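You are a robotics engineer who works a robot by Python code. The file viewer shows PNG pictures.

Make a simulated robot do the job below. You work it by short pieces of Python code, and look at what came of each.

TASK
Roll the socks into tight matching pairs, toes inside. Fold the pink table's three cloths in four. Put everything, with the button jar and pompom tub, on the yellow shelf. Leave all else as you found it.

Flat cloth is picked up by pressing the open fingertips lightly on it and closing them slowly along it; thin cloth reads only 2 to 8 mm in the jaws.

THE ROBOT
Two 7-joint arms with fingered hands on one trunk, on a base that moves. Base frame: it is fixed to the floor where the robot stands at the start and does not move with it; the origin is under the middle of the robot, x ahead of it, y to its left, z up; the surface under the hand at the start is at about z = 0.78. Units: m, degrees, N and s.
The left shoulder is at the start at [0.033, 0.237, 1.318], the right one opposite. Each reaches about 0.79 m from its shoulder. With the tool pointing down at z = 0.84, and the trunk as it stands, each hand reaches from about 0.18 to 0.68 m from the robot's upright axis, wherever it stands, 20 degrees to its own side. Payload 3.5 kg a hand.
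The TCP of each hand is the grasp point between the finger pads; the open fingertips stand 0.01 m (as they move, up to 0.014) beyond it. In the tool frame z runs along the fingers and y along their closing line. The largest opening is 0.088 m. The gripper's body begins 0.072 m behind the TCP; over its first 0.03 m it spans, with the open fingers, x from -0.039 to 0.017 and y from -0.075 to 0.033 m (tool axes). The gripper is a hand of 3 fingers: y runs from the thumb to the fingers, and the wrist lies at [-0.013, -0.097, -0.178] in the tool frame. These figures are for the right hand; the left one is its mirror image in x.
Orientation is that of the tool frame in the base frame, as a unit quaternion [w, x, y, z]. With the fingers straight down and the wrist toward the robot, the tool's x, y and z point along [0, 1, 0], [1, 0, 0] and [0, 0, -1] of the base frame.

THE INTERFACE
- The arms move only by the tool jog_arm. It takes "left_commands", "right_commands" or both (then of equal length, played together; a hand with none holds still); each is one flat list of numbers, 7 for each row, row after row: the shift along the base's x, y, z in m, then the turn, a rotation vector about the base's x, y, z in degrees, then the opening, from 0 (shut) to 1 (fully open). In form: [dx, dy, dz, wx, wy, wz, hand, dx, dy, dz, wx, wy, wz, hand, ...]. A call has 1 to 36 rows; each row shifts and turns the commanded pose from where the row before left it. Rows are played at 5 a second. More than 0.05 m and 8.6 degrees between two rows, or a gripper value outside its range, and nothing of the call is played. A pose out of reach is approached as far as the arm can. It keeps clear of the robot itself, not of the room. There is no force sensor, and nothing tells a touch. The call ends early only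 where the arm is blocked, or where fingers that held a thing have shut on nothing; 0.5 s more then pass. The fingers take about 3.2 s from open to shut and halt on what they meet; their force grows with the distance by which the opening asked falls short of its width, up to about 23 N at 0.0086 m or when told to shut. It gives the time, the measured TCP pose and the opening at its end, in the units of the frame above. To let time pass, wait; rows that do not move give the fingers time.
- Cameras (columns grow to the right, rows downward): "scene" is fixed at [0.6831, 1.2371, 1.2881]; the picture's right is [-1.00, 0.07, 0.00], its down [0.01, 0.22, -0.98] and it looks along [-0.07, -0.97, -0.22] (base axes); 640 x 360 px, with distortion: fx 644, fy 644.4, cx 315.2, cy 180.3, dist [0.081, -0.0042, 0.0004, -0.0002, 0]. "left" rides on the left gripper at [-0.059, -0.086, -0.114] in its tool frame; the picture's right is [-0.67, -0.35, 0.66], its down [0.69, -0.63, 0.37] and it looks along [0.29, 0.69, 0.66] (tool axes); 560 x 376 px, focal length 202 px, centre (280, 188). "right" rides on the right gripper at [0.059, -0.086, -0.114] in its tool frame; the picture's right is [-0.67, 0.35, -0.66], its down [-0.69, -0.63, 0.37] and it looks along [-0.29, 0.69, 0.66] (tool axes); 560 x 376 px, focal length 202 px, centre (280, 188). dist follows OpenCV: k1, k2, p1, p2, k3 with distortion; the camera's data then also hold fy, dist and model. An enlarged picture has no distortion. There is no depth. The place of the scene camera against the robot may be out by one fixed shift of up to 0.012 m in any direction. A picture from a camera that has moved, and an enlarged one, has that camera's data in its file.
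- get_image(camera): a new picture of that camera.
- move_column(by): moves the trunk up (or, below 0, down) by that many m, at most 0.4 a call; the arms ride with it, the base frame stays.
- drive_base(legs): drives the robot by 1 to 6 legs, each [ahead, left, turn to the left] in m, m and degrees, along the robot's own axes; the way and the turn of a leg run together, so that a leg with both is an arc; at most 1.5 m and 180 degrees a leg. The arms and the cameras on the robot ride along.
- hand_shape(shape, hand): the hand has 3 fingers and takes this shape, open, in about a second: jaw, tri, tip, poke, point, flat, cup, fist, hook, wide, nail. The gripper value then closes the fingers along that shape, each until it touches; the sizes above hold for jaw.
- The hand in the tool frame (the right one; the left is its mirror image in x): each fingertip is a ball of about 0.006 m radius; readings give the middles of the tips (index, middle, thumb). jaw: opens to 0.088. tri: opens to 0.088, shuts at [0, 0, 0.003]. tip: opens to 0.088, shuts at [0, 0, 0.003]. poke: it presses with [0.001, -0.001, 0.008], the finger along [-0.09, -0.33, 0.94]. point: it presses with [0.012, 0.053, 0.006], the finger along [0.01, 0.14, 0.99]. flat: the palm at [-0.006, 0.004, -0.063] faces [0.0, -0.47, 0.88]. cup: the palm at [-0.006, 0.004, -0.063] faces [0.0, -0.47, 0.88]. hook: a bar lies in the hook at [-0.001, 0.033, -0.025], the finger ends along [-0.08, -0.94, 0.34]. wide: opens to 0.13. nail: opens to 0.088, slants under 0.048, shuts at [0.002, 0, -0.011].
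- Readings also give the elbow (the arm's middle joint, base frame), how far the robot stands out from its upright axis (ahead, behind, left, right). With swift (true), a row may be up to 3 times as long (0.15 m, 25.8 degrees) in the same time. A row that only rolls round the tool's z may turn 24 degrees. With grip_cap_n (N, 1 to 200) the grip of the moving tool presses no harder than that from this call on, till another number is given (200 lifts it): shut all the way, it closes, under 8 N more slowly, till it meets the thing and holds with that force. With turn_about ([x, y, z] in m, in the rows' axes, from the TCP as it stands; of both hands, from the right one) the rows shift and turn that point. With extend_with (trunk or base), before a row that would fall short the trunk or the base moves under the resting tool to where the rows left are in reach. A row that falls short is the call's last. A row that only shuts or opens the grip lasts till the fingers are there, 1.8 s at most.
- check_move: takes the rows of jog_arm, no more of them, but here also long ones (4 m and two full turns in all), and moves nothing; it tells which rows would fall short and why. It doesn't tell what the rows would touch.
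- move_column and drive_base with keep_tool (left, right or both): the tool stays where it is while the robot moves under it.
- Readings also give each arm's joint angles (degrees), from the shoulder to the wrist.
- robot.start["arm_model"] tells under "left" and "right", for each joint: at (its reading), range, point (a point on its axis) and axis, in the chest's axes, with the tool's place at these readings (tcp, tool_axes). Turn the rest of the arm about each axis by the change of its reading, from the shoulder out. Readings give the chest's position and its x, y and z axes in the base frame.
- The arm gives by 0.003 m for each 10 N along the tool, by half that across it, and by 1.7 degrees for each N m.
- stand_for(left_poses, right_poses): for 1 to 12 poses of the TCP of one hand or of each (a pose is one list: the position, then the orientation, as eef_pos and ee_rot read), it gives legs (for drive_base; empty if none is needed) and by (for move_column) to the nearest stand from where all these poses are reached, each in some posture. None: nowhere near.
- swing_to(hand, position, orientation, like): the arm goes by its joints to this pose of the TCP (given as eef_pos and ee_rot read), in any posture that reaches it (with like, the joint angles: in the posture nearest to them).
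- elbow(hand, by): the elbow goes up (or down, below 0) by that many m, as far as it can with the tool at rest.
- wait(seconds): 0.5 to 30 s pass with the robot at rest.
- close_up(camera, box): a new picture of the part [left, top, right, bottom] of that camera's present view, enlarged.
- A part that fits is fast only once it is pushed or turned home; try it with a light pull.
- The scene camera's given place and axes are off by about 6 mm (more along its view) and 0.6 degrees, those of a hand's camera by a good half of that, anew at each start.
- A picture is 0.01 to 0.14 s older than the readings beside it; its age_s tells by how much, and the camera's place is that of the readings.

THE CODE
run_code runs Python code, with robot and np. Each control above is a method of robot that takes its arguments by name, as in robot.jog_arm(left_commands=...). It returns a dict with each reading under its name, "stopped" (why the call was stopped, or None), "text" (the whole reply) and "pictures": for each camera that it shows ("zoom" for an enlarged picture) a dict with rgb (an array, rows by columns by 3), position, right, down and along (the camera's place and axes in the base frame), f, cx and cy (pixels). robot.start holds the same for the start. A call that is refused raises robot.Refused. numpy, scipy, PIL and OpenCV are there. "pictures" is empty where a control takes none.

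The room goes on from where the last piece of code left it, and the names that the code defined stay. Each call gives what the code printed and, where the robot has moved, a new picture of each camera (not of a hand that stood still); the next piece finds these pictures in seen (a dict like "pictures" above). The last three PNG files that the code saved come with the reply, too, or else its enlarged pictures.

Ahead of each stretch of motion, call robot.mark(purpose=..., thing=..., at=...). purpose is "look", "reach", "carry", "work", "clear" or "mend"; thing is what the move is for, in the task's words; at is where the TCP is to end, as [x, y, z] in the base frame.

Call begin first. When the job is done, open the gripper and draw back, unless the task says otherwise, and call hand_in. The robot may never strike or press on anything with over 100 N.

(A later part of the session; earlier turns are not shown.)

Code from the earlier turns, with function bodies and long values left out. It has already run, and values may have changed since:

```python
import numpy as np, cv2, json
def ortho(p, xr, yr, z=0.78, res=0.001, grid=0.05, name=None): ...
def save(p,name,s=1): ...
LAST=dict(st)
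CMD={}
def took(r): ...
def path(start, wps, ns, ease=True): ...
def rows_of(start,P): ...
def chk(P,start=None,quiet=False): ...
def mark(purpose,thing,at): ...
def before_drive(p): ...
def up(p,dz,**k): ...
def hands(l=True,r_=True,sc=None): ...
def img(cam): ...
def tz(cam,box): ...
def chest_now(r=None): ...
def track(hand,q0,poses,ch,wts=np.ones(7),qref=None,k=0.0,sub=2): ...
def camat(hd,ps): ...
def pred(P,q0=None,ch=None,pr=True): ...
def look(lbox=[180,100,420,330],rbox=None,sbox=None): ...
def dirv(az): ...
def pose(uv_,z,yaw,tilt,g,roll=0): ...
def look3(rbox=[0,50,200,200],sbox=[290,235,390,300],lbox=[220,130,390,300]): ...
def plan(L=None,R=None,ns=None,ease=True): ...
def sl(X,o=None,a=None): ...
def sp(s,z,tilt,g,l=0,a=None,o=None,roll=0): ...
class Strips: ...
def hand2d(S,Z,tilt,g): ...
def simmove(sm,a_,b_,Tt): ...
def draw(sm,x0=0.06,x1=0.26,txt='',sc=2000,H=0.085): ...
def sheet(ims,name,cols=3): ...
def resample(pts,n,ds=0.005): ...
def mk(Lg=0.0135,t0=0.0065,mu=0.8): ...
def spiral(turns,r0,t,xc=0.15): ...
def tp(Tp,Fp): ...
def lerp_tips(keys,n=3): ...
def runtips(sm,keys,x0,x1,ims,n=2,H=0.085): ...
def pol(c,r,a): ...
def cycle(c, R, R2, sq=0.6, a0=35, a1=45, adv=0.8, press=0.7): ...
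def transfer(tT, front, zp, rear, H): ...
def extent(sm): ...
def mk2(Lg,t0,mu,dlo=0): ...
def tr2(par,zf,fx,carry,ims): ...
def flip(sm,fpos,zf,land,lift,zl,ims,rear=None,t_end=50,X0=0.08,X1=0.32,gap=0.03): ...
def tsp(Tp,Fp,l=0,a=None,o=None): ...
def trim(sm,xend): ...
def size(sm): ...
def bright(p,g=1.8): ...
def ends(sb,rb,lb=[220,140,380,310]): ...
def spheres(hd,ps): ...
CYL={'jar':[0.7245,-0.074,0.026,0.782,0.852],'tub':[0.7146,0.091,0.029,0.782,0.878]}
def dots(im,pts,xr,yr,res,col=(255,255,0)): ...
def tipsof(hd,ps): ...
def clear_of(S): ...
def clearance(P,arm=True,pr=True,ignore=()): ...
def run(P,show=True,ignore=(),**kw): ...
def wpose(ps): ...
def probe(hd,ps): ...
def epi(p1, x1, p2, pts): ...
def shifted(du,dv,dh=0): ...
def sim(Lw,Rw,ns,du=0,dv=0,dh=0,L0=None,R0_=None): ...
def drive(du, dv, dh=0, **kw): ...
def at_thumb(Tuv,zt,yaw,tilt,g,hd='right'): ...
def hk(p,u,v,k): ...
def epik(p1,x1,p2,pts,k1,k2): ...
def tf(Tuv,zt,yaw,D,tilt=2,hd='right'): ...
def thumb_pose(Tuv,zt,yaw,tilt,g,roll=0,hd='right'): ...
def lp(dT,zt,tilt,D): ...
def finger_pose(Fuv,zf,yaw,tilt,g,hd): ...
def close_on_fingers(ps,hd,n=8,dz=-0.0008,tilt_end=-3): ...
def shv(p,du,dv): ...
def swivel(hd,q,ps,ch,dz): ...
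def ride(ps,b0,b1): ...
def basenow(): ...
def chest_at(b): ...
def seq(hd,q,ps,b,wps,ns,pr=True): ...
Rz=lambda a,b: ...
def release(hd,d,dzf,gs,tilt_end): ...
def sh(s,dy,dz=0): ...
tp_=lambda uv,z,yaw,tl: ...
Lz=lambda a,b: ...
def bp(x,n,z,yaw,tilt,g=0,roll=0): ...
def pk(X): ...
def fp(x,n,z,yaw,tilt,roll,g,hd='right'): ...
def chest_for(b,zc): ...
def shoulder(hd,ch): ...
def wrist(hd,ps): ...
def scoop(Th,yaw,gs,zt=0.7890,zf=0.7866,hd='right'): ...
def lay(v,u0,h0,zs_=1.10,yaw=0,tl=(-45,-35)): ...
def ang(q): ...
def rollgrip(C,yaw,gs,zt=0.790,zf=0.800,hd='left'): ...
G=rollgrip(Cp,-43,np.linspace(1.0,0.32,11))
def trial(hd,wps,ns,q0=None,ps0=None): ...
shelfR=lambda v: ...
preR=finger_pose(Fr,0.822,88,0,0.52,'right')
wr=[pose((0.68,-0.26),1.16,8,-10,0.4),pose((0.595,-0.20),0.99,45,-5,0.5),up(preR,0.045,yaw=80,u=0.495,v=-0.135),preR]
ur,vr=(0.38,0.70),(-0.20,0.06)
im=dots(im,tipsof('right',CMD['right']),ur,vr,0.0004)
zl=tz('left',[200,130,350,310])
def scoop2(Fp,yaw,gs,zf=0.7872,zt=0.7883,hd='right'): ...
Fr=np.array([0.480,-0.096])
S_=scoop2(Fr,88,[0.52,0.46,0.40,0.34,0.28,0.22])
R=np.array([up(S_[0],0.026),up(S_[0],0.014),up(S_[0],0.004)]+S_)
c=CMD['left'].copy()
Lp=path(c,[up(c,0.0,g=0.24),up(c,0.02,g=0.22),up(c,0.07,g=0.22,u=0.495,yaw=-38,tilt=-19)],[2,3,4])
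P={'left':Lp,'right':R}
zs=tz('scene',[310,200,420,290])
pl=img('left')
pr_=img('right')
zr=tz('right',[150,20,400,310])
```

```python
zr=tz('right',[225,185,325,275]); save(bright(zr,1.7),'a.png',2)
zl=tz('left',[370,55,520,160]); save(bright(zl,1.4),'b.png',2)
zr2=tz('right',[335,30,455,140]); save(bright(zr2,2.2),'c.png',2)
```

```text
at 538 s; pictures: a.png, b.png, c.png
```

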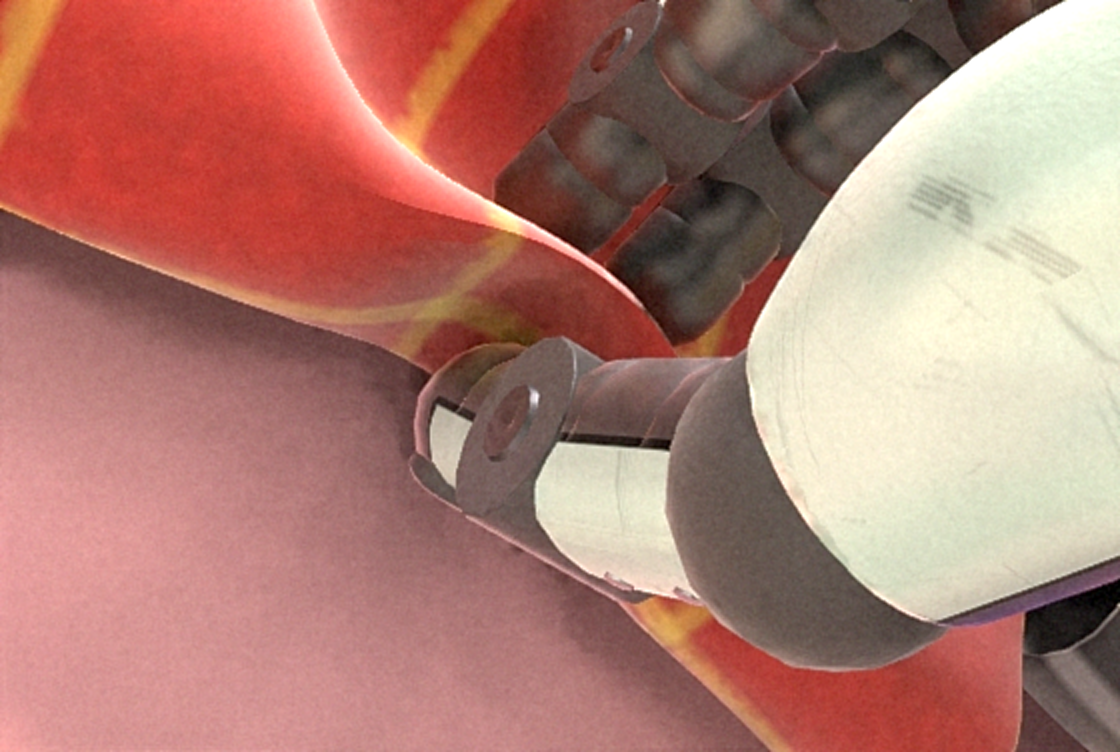

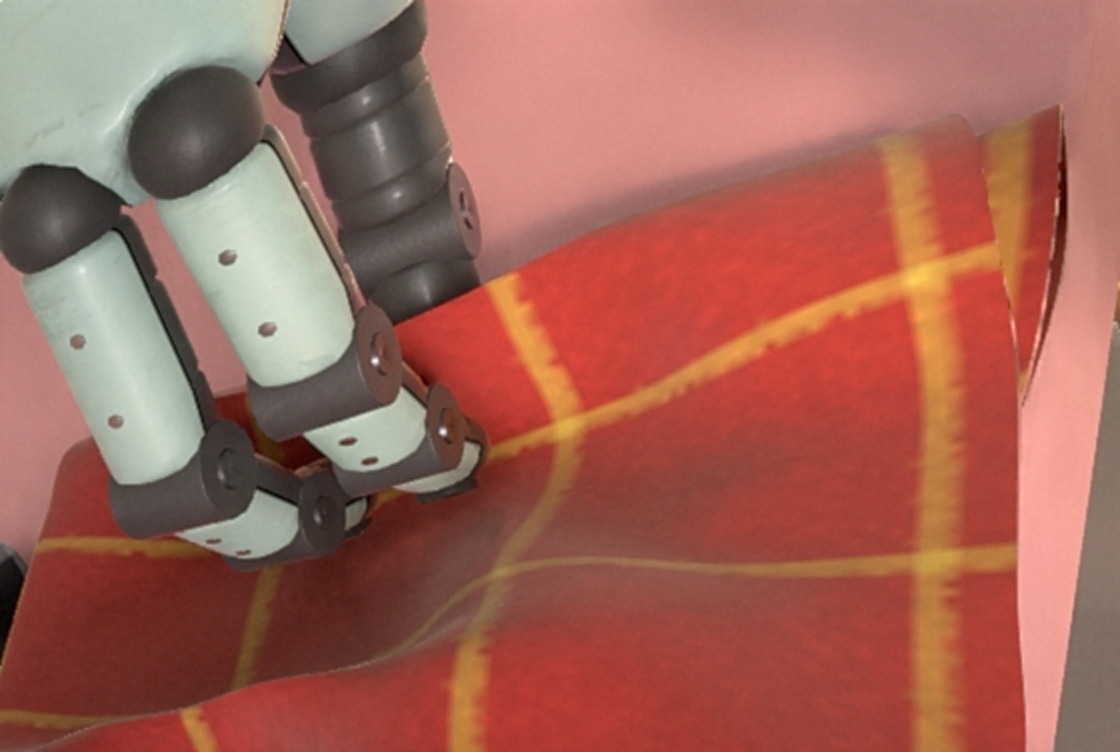

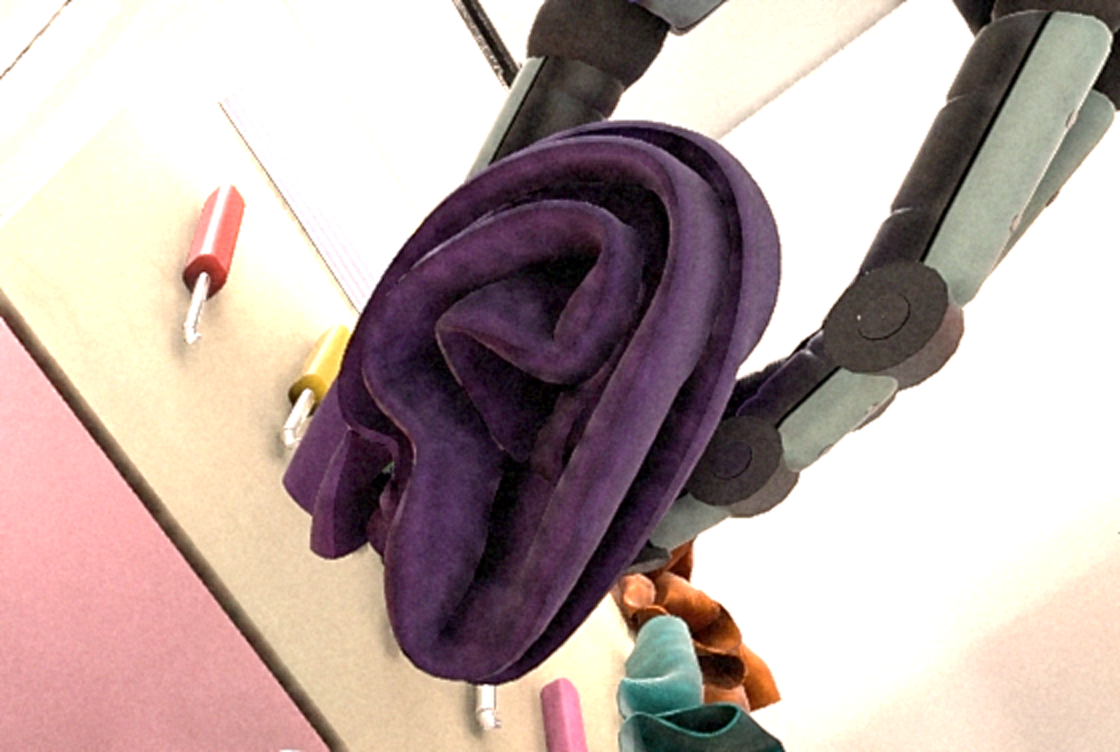

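```python
Pn=[finger_pose(Fr,0.7875,88,-1,0.16,'right'),finger_pose(Fr,0.7885,88,-3.5,0.10,'right'),finger_pose(Fr,0.7895,88,-6,0.04,'right'),finger_pose(Fr,0.790,88,-8,0.0,'right')]
Pn.append(Pn[-1].copy()); last=Pn[-1]
rest=path(last,[up(last,0.035,v=last[1]-0.002,tilt=-6),pose((0.50,-0.125),0.915,82,-3,0),pose((0.58,-0.21),0.98,48,-10,0)],[3,5,6])
R=np.vstack([Pn,rest])
wl=[pose((0.59,0.062),0.97,-28,-20,0.22),pose((0.66,0.048),1.12,-18,-22,0.22),pose((0.73,0.036),1.19,-12,-22,0.22),pose((0.885,0.022),1.172,-10,-22,0.22)]
Lp=path(CMD['left'],wl,[5,5,3,6])
P={'left':Lp,'right':R}; print(len(Lp),len(R)); clearance(P); chk(P)
o=pred(P,pr=False); print([x[2][3].round(3) for x in o['right'][::3]]); print([x[2][3].round(3) for x in o['left'][::3]]); print([x[0].round() for x in o['left'][::3]])
print(Lp[:,[0,2]].round(3).tolist())
```

```text
19 19
left clear {'purple': (0.036, 0), 'wallB': (0.043, 18)} elbow end [0.52 0.24 1.23] q [ 92.  28. -55.  57.  63. -68.  60.] ikerr 0.0
right clear {'black': (0.038, 0), 'red': (-0.014, 4), 'table(body)': (0.037, 3)} elbow end [ 0.31 -0.39  0.95] q [  19.   28.    3.  128.   91. -111.   22.] ikerr 0.0
left 19 rows, max step 0.0373 2.4
right 19 rows, max step 0.0278 7.5
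every row is in reach
[array([ 0.229, -0.319,  0.904]), array([ 0.219, -0.316,  0.903]), array([ 0.228, -0.324,  0.905]), array([ 0.258, -0.345,  0.914]), array([ 0.299, -0.371,  0.935]), array([ 0.306, -0.391,  0.946]), array([ 0.306, -0.395,  0.948])]
[array([0.346, 0.449, 1.063]), array([0.392, 0.433, 1.093]), array([0.433, 0.413, 1.136]), array([0.466, 0.386, 1.192]), array([0.492, 0.34 , 1.232]), array([0.51 , 0.293, 1.224]), array([0.519, 0.239, 1.229])]
[array([ 36.,  60., -72., 137.,  11., -61.,  84.]), array([ 48.,  58., -65., 136.,  30., -71.,  88.]), array([ 61.,  57., -59., 134.,  49., -83.,  93.]), array([ 75.,  54., -54., 126.,  65., -92.,  96.]), array([ 87.,  47., -53., 106.,  73., -95.,  91.]), array([ 88.,  38., -54.,  82.,  65., -81.,  75.]), array([ 92.,  28., -55.,  57.,  63., -68.,  60.])]
[[0.507, 0.879], [0.525, 0.897], [0.548, 0.92], [0.571, 0.945], [0.59, 0.97], [0.605, 0.997], [0.618, 1.028], [0.63, 1.06], [0.644, 1.092], [0.66, 1.12], [0.681, 1.15], [0.705, 1.178], [0.73, 1.19], [0.757, 1.189], [0.788, 1.186], [0.819, 1.182], [0.848, 1.178], [0.871, 1.174], [0.885, 1.172]]
at 538 s; pictures: scene
```

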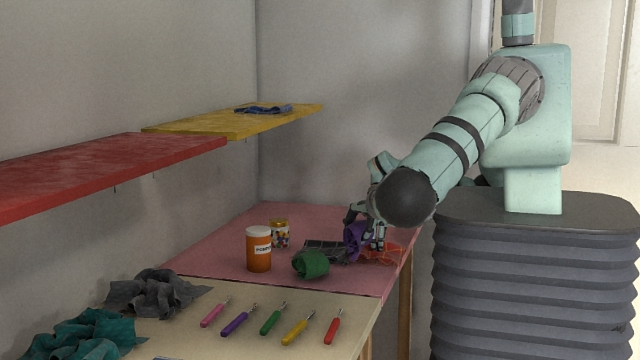

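```python
rest=path(last,[up(last,0.035,v=last[1]-0.002,tilt=-6),pose((0.50,-0.13),0.885,82,-3,0),pose((0.535,-0.165),0.93,66,-5,0)],[4,5,5])
R=np.vstack([Pn,rest])
P={'left':Lp,'right':R}
mark('carry','purple sock roll and red cloth',[0.875,0.022,1.12])
run(P,ignore=('red',),grip_cap_n=8)
del CYL['purple'], CYL['red']
print(LAST['left_fingertips'],LAST['right_fingertips'])
zs=tz('scene',[140,50,270,145]); save(bright(zs,1.3),'a.png',2)
zs2=tz('scene',[320,160,420,260]); save(bright(zs2,1.4),'b.png',2)
pr_=img('right'); save(bright(pr_,1.4),'c.png',2); pl=img('left')
```

```text
t 542.5 base [ 0.1635 -0.0238] 0.1 chest [ 0.1612 -0.0242  1.2021] trunk [-0.277, 0.177]
  left [0.885  0.0216 1.1714] [ -9.7 -22.3  -0.2] err mm [-0.  -0.4 -0.6] gap 0.0197 elbow [0.519 0.244 1.228] q [91.4, 29.3, -53.9, 59.4, 62.1, -68.6, 61.5]
  right [ 0.5346 -0.165   0.9304] [66.1 -4.9  0.1] err mm [-0.4  0.   0.4] gap 0.01 elbow [ 0.291 -0.384  0.937] q [15.7, 25.5, -7.3, 127.8, 94.5, -113.4, 12.0]
[[-0.0051, 0.0315, 0.0037], [0.0097, 0.0103, 0.0052], [0.0003, -0.0131, 0.0031]] [[0.0048, 0.0071, 0.0021], [-0.0102, 0.0081, 0.0023], [0.0009, -0.0052, -0.0003]]
at 544 s; pictures: scene, right, left, a.png, b.png, c.png
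```

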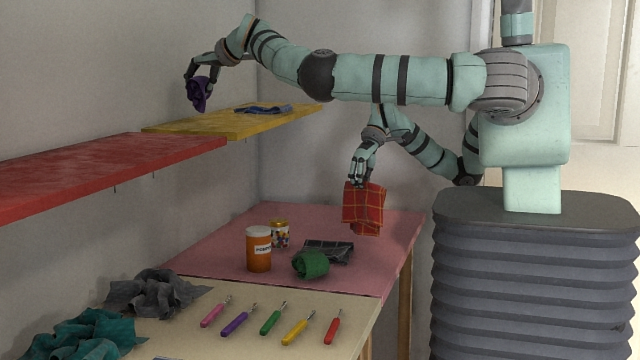

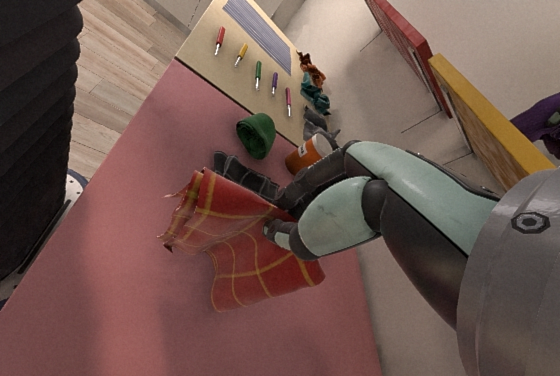

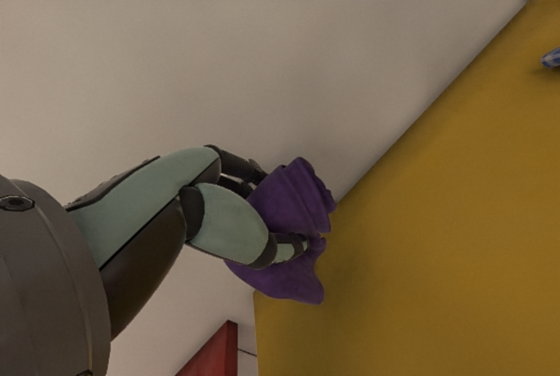

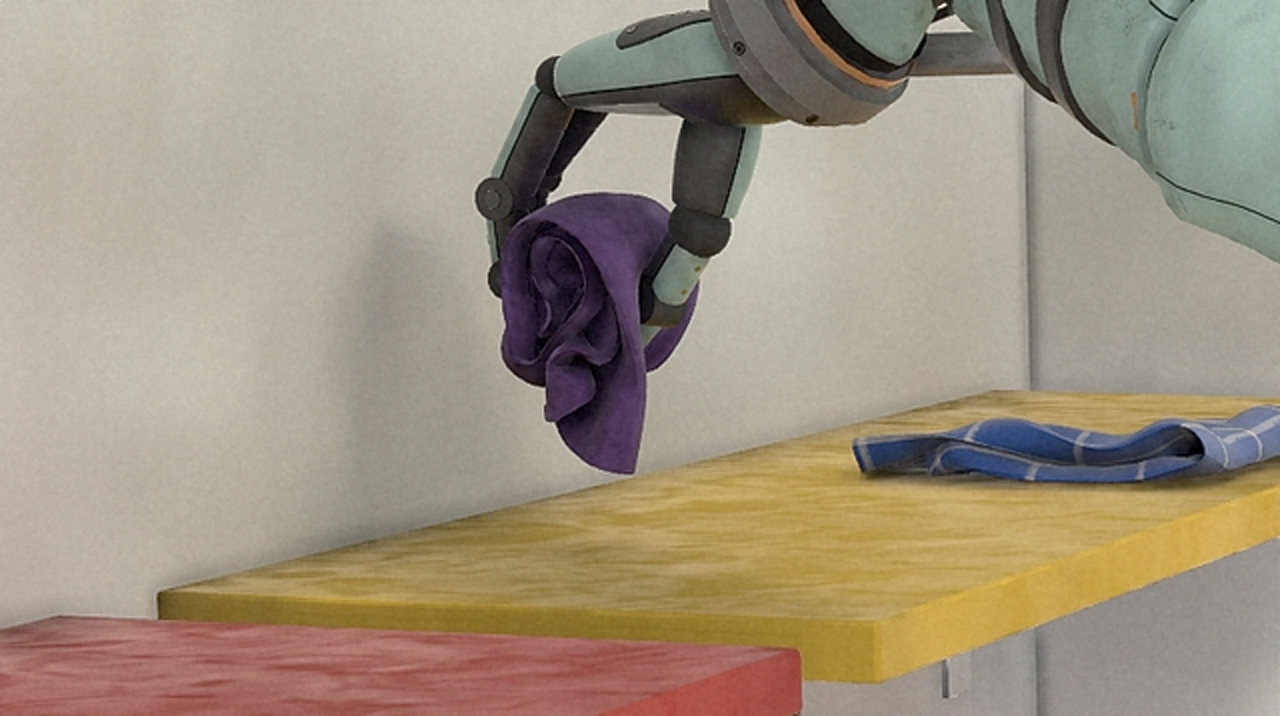

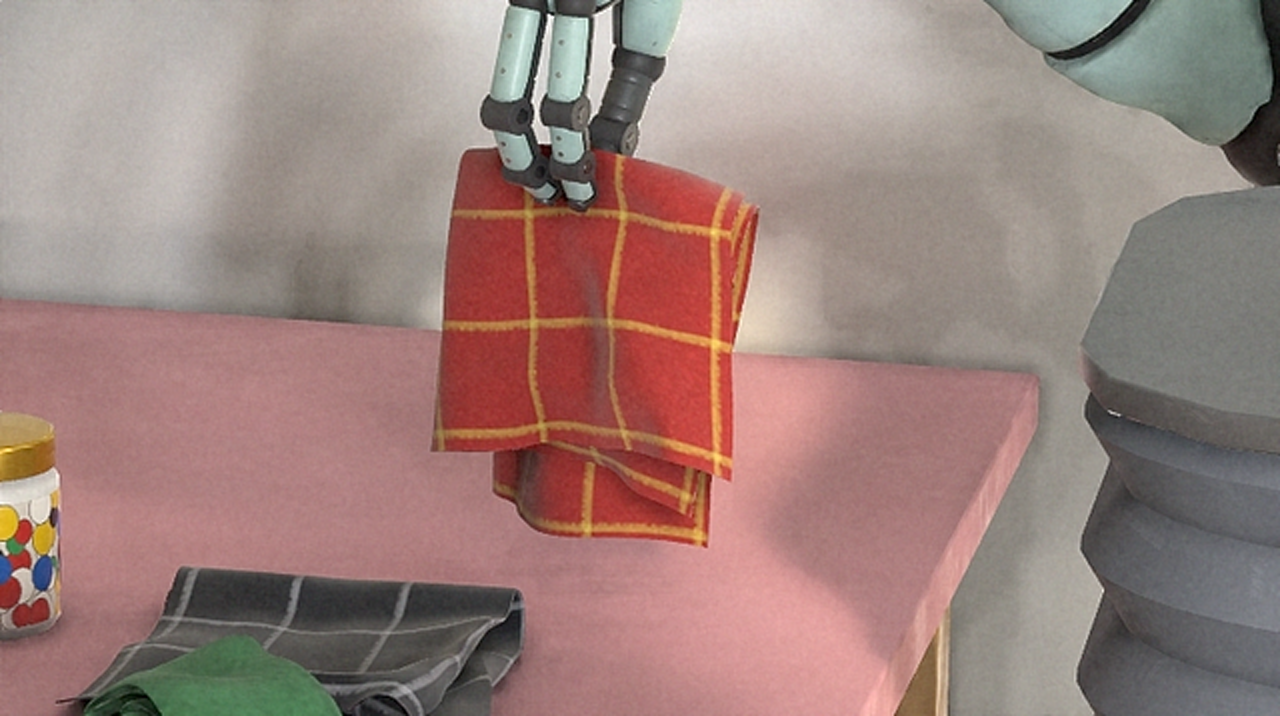

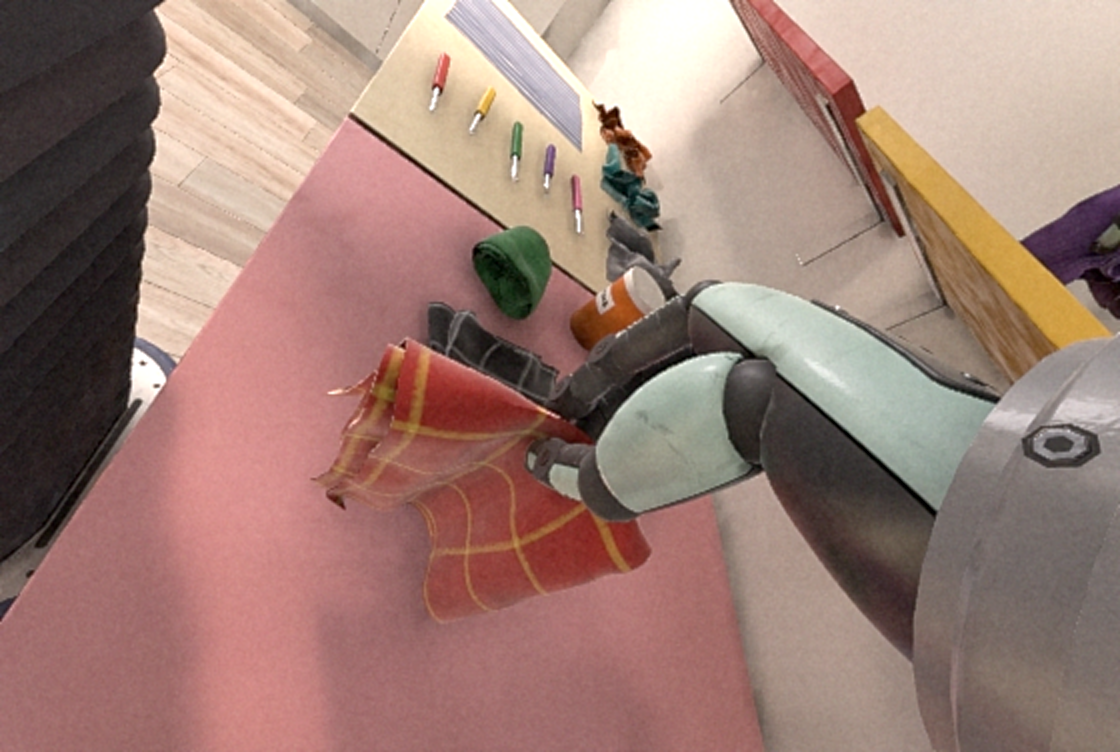

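```python
def rollrel(C,yaw,tilt,gs,zt,hd='left'):
    out=[]
    for g in gs:
        ps=np.array(pose(C,0,yaw,tilt,g),float); ps[2]+=zt-tipsof(hd,ps)[2][2]; out.append(ps)
    return out
Cs=np.array([0.866,0.024])
wl=[pose((0.894,0.019),1.150,-10,-23,0.22),pose((0.880,0.021),1.131,-10,-23,0.22),pose(Cs,1.1175,-10,-22,0.22)]
Lp=path(CMD['left'],wl,[4,4,5])
wr=[pose((0.63,-0.255),1.05,28,-17,0),pose((0.675,-0.34),1.215,4,-33,0),pose((0.76,-0.385),1.268,0,-42,0),pose((0.885,-0.398),1.245,0,-45,0)]
R=path(CMD['right'],wr,[6,5,3,4])
Lp=np.vstack([Lp,[Lp[-1]]*(len(R)-len(Lp))])
Lp=path(CMD['left'],wl,[6,6,6])
P={'left':Lp,'right':R}; print(len(Lp),len(R)); clearance(P); chk(P)
o=pred(P,pr=False); print([x[2][3].round(3) for x in o['right'][::2]]); print([x[0].round() for x in o['right'][::3]])
print(R[:,[0,1,2]].round(3).tolist())
```

```text
18 18
left clear {'shelf': (0.035, 17), 'wallB': (0.034, 5), 'shelf(f)': (0.003, 17)} elbow end [0.52 0.27 1.19] q [ 85.  31. -56.  68.  56. -68.  68.] ikerr 0.0
right clear {'wallR': (0.034, 10)} elbow end [ 0.48 -0.38  1.11] q [ 62.  35.  12.  74.  45. -64.  14.] ikerr 0.0
left 18 rows, max step 0.0049 0.2
right 18 rows, max step 0.0419 8.1
every row is in reach
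[array([ 0.294, -0.385,  0.938]), array([ 0.308, -0.392,  0.947]), array([ 0.329, -0.399,  0.96 ]), array([ 0.353, -0.411,  0.98 ]), array([ 0.382, -0.428,  1.016]), array([ 0.407, -0.433,  1.048]), array([ 0.433, -0.42 ,  1.069]), array([ 0.452, -0.405,  1.083]), array([ 0.47 , -0.389,  1.103])]
[array([  16.,   26.,   -5.,  127.,   94., -113.,   13.]), array([  21.,   28.,    4.,  128.,   88., -110.,   27.]), array([  28.,   32.,   11.,  129.,   81., -112.,   42.]), array([  39.,   39.,   16.,  128.,   78., -117.,   56.]), array([  49.,   38.,   19.,  113.,   63., -104.,   42.]), array([ 57.,  36.,  15.,  89.,  49., -78.,  23.])]
[[0.544, -0.173, 0.94], [0.559, -0.186, 0.956], [0.578, -0.202, 0.976], [0.598, -0.22, 1.0], [0.616, -0.238, 1.025], [0.63, -0.255, 1.05], [0.64, -0.272, 1.08], [0.647, -0.289, 1.115], [0.654, -0.306, 1.153], [0.663, -0.324, 1.187], [0.675, -0.34, 1.215], [0.697, -0.357, 1.239], [0.728, -0.374, 1.259], [0.76, -0.385, 1.268], [0.794, -0.39, 1.265], [0.832, -0.394, 1.258], [0.865, -0.396, 1.25], [0.885, -0.398, 1.245]]
at 544 s; pictures: scene
```

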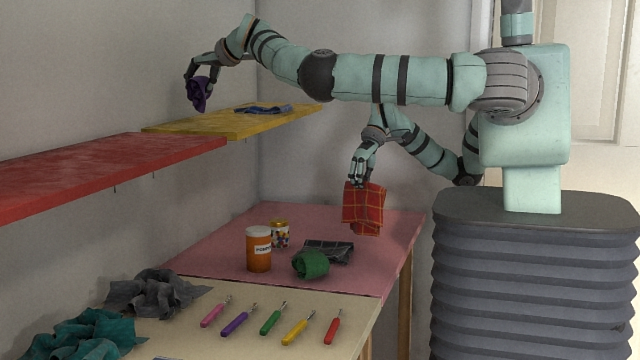

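```python
wr=[pose((0.635,-0.235),1.05,28,-17,0),pose((0.68,-0.29),1.22,4,-33,0),pose((0.765,-0.35),1.272,0,-42,0),pose((0.885,-0.40),1.245,0,-45,0)]
R=path(CMD['right'],wr,[6,5,3,4])
P={'left':Lp,'right':R}; clearance(P)
o=pred(P,pr=False); print([x[2][3].round(3) for x in o['right'][::2]])
mark('carry','purple sock roll and red cloth',Lp[-1])
run(P)
zs=tz('scene',[165,75,245,135]); save(bright(zs,1.4),'a.png',2)
zs2=tz('scene',[235,45,325,115]); save(bright(zs2,1.3),'b.png',2)
pr_=img('right'); save(bright(pr_,1.4),'c.png',2); pl=img('left')
```

```text
left clear {'shelf': (0.035, 17), 'wallB': (0.034, 5), 'shelf(f)': (0.003, 17)} elbow end [0.52 0.27 1.19] q [ 85.  31. -56.  68.  56. -68.  68.] ikerr 0.0
right clear {} elbow end [ 0.47 -0.39  1.12] q [ 62.  37.  10.  73.  46. -63.  16.] ikerr 0.0
[array([ 0.295, -0.384,  0.938]), array([ 0.312, -0.387,  0.946]), array([ 0.337, -0.389,  0.959]), array([ 0.366, -0.395,  0.979]), array([ 0.404, -0.405,  1.018]), array([ 0.432, -0.407,  1.054]), array([ 0.448, -0.404,  1.074]), array([ 0.456, -0.402,  1.088]), array([ 0.468, -0.396,  1.107])]
t 548.9 base [ 0.1635 -0.0238] 0.1 chest [ 0.1619 -0.0244  1.2026] trunk [-0.277, 0.177]
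  left [0.8655 0.0236 1.1178] [-10.  -21.9   0.1] err mm [-0.5 -0.4  0.3] gap 0.0197 elbow [0.514 0.269 1.198] q [85.1, 32.4, -57.0, 69.9, 57.0, -68.7, 69.4]
  right [ 0.8849 -0.3993  1.2452] [ -0.2 -44.9  -0. ] err mm [-0.1  0.7  0.2] gap 0.01 elbow [ 0.47  -0.399  1.117] q [61.5, 38.2, 8.3, 74.6, 46.0, -63.3, 17.8]
at 550 s; pictures: scene, right, left, a.png, b.png, c.png
```

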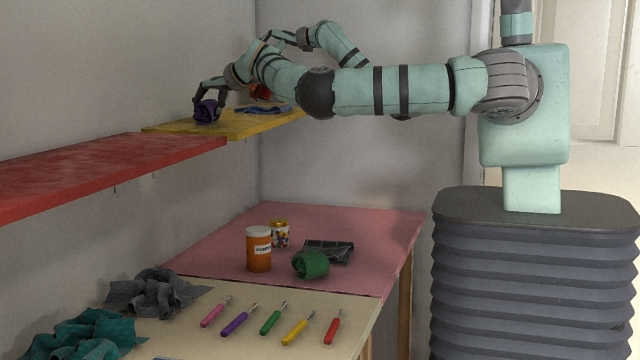

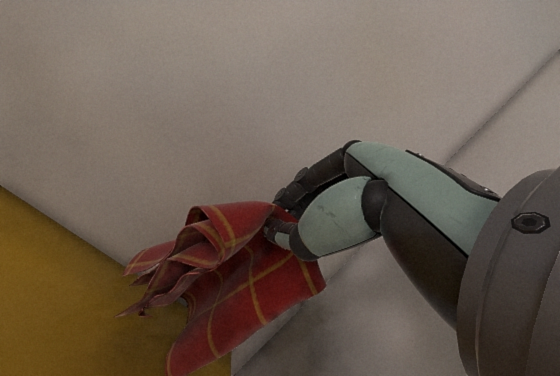

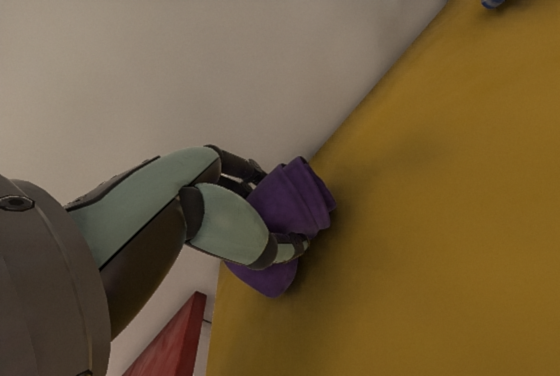

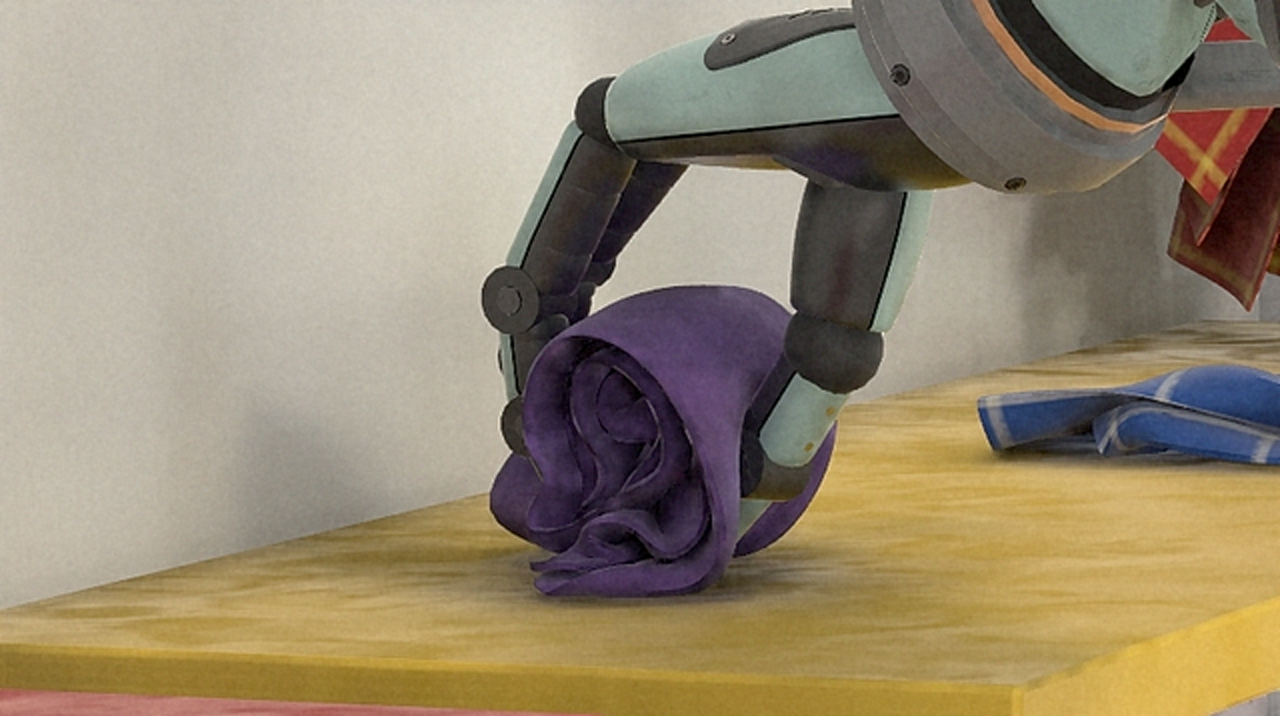

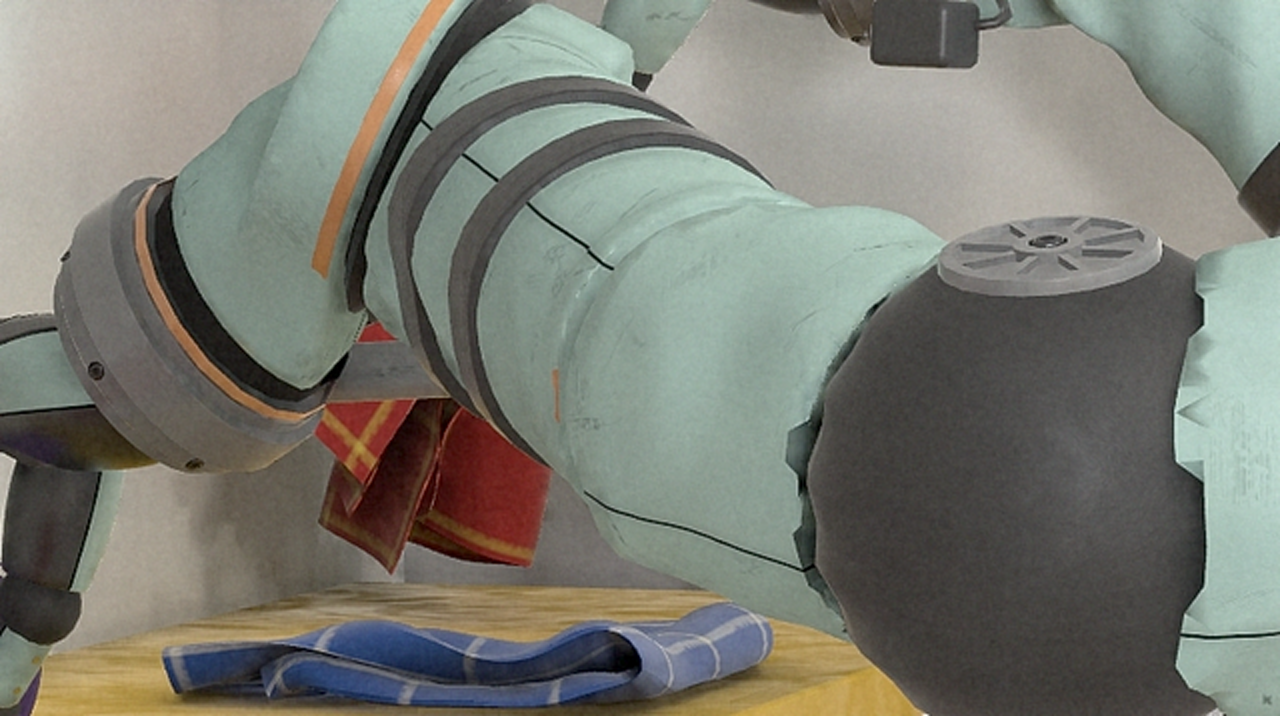

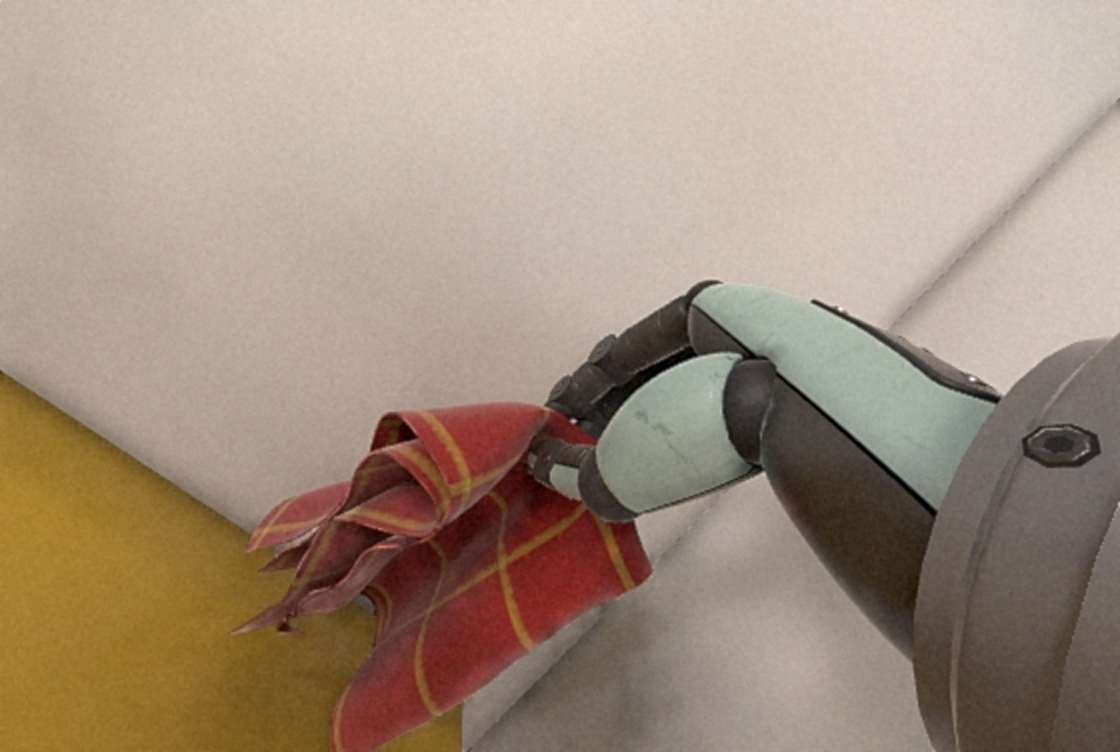

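```python
gs=np.linspace(0.28,0.9,10); out=[]
for i,g in enumerate(gs):
    out+=rollrel(Cs,-10,-22+6*(i+1)/10,[g],1.1108)
last=out[-1]
rest=path(last,[up(last,0.035,u=0.862,g=0.92),pose((0.82,0.028),1.205,-12,-16,0.85),pose((0.69,0.02),1.19,-22,-14,0.7),pose((0.645,-0.02),1.06,-42,-8,0.6)],[3,3,4,4])
Lp=np.vstack([out,rest])
R=path(CMD['right'],[pose((0.888,-0.402),1.238,0,-28,0)],[8]); R=np.vstack([[CMD['right']]*(len(Lp)-8),R])
P={'left':Lp,'right':R}; clearance(P); chk(P)
print(Lp[:,[0,2]].round(3).tolist())
```

```text
left clear {'shelf': (0.037, 0), 'wallB': (0.032, 9), 'shelf(f)': (0.004, 0)} elbow end [0.49 0.34 1.16] q [ 73.  43. -54. 113.  78. -81.  63.] ikerr 0.0
right clear {} elbow end [ 0.49 -0.39  1.17] q [ 73.  40.   5.  59.  53. -80.  20.] ikerr 0.0
left 24 rows, max step 0.0448 6.4
right 24 rows, max step 0.0013 2.8
every row is in reach
[[0.866, 1.119], [0.866, 1.12], [0.866, 1.121], [0.866, 1.122], [0.866, 1.123], [0.866, 1.123], [0.866, 1.124], [0.866, 1.124], [0.866, 1.125], [0.866, 1.125], [0.865, 1.133], [0.864, 1.146], [0.862, 1.16], [0.854, 1.178], [0.839, 1.196], [0.82, 1.205], [0.792, 1.204], [0.754, 1.201], [0.716, 1.196], [0.69, 1.19], [0.674, 1.168], [0.661, 1.127], [0.651, 1.085], [0.645, 1.06]]
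at 550 s; pictures: scene
```

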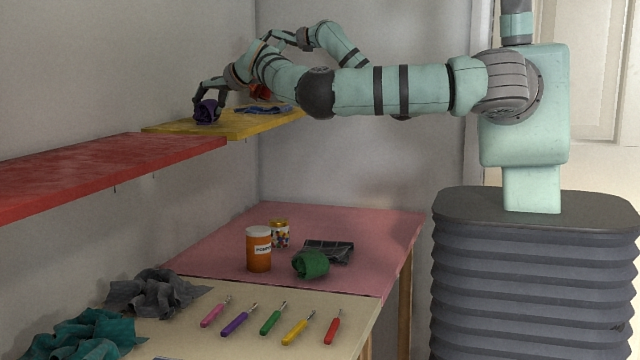

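```python
R=path(CMD['right'],[pose((0.888,-0.402),1.238,0,-28,0)],[8]); R=np.vstack([[CMD['right']]*8,R])
P={'left':Lp[:16],'right':R}
mark('clear','purple sock roll',Lp[15])
run(P)
zs=tz('scene',[165,75,245,135]); save(bright(zs,1.4),'a.png',2)
pl=img('left'); save(bright(pl,1.5),'b.png',2)
pr_=img('right'); save(bright(pr_,1.4),'c.png',2)
```

```text
t 553.8 base [ 0.1635 -0.0238] 0.1 chest [ 0.1618 -0.0242  1.2026] trunk [-0.277, 0.177]
  left [0.8191 0.0277 1.2051] [-12.  -16.2   0.1] err mm [-0.9 -0.3  0.1] gap 0.0775 elbow [0.511 0.28  1.247] q [92.6, 36.9, -51.7, 75.9, 76.0, -86.3, 69.4]
  right [ 0.888  -0.4008  1.2385] [  0.3 -28.1  -0.3] err mm [0.  1.2 0.5] gap 0.01 elbow [ 0.49  -0.386  1.175] q [73.4, 39.7, 5.3, 59.8, 53.1, -81.1, 20.1]
at 555 s; pictures: scene, right, left, a.png, b.png, c.png
```

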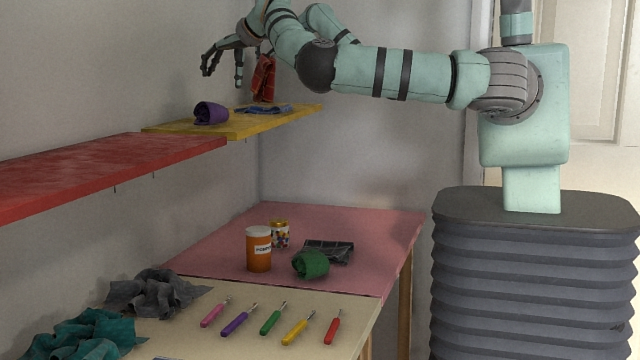

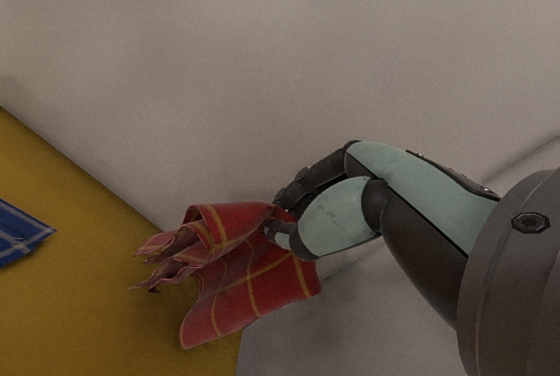

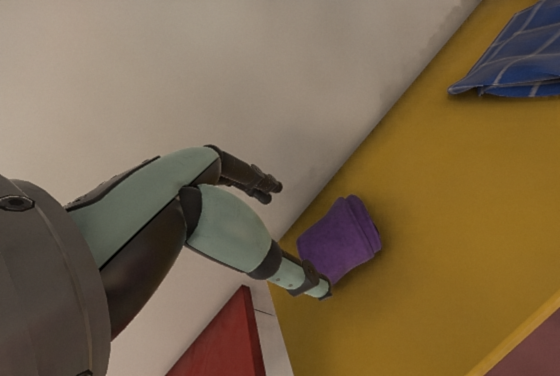

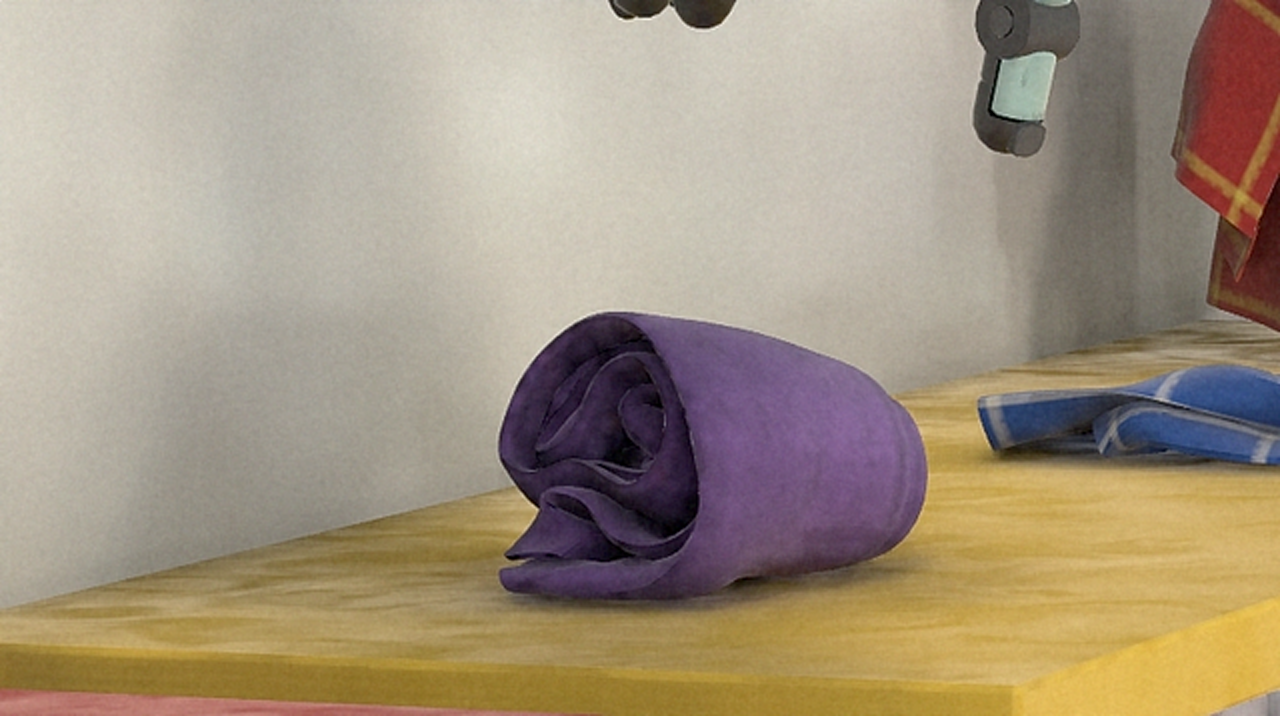

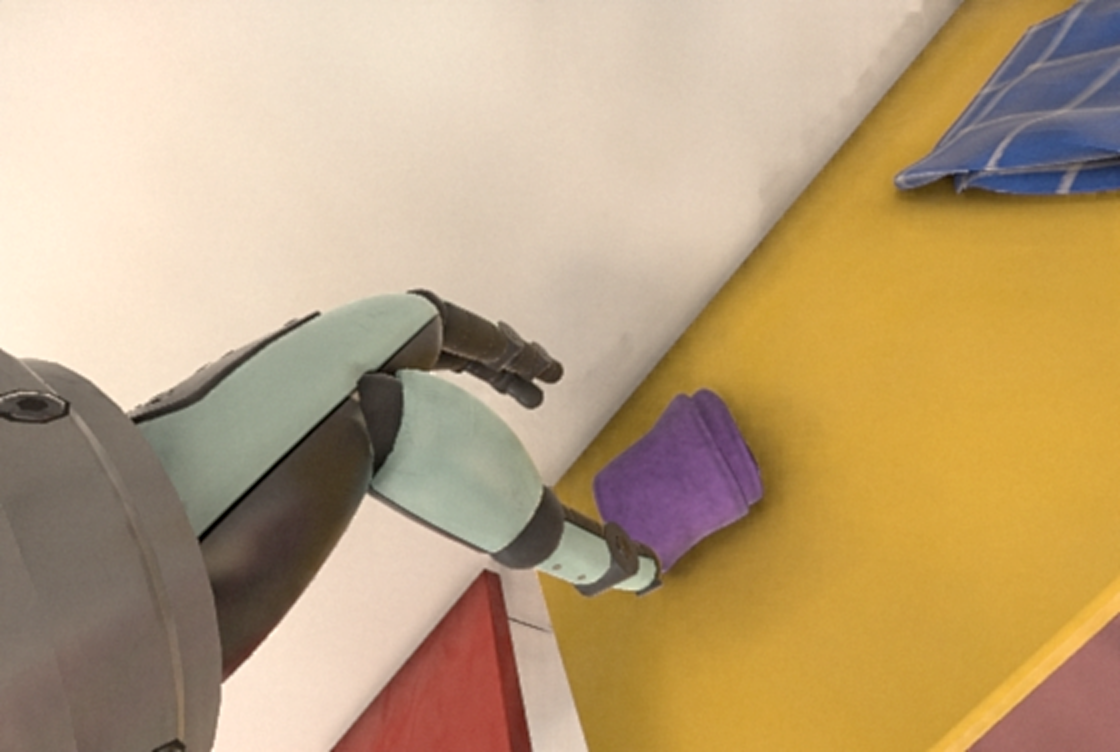

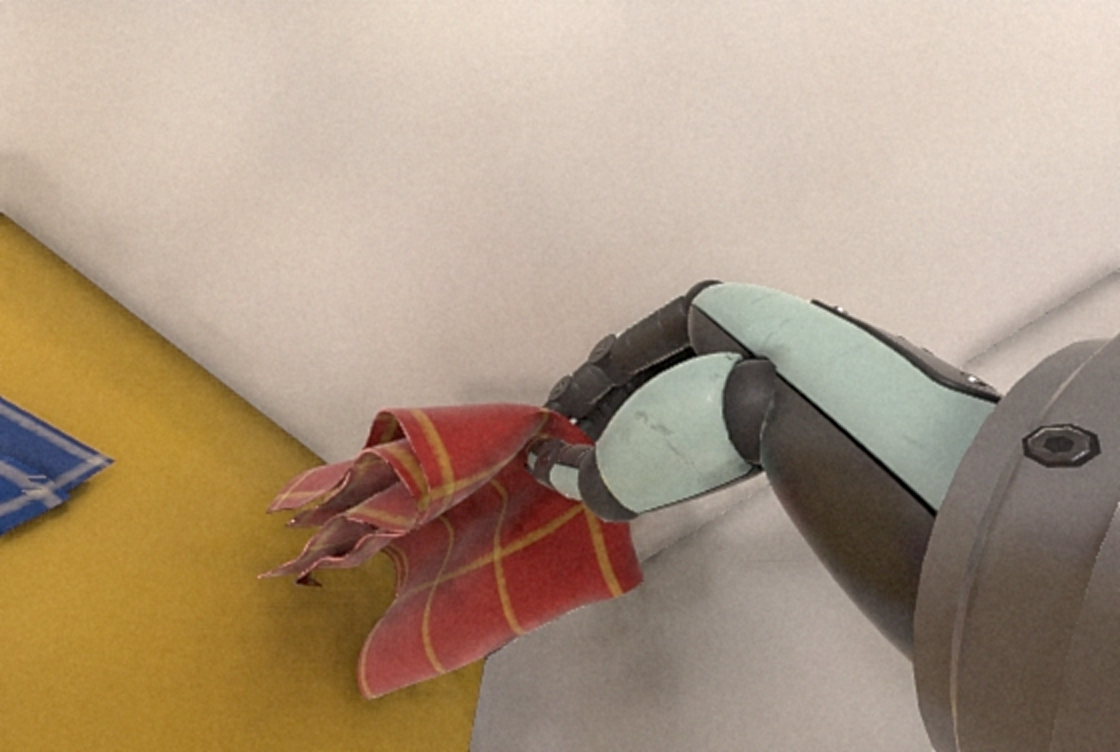

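```python
CYL['purple']=[0.868,0.024,0.042,1.10,1.156]
Tb=np.array([0.603,-0.072])
preB=thumb_pose(Tb,0.822,-90,2,0.52,0,'left')
wl=[pose((0.69,0.02),1.19,-20,-14,0.75),pose((0.645,-0.02),1.05,-45,-7,0.6),up(preB,0.06,yaw=-80,v=-0.085,u=0.61),preB]
P=plan(L=wl,ns=[4,5,5,3]); clearance(P); chk(P)
mark('reach','black cloth',preB)
run(P)
zs=tz('scene',[225,40,315,115]); save(bright(zs,1.3),'a.png',2)
zr=tz('right',[110,170,340,370]); save(bright(zr,1.6),'b.png',2)
pl=img('left'); ur,vr=(0.48,0.76),(-0.18,0.10)
im=ortho(pl,ur,vr,z=0.792,res=0.0004,grid=0.02); im=dots(im,tipsof('left',CMD['left']),ur,vr,0.0004); save(bright(im,1.6),'c.png')
```

```text
left clear {'black': (0.014, 16), 'shelf(f)': (0.041, 7)} elbow end [0.47 0.23 1.04] q [ 59.  17. -64.  75.  92. -64. -15.] ikerr 0.0
left 17 rows, max step 0.0405 8.2
every row is in reach
t 558.7 base [ 0.1635 -0.0238] 0.1 chest [ 0.1622 -0.0248  1.2014] trunk [-0.277, 0.177]
  left [ 0.602  -0.1018  0.8228] [-90.    1.8   0. ] err mm [-1.  -0.8 -0.2] gap 0.0459 elbow [0.471 0.238 1.048] q [60.6, 18.6, -66.2, 76.3, 92.2, -62.4, -14.4]
  right [ 0.8882 -0.4012  1.2385] [  0.3 -28.1  -0.3] err mm [0.2 0.8 0.5] gap 0.01 elbow [ 0.491 -0.386  1.174] q [73.6, 39.7, 5.3, 59.8, 53.1, -81.2, 20.1]
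at 559 s; pictures: scene, left, a.png, b.png, c.png
```

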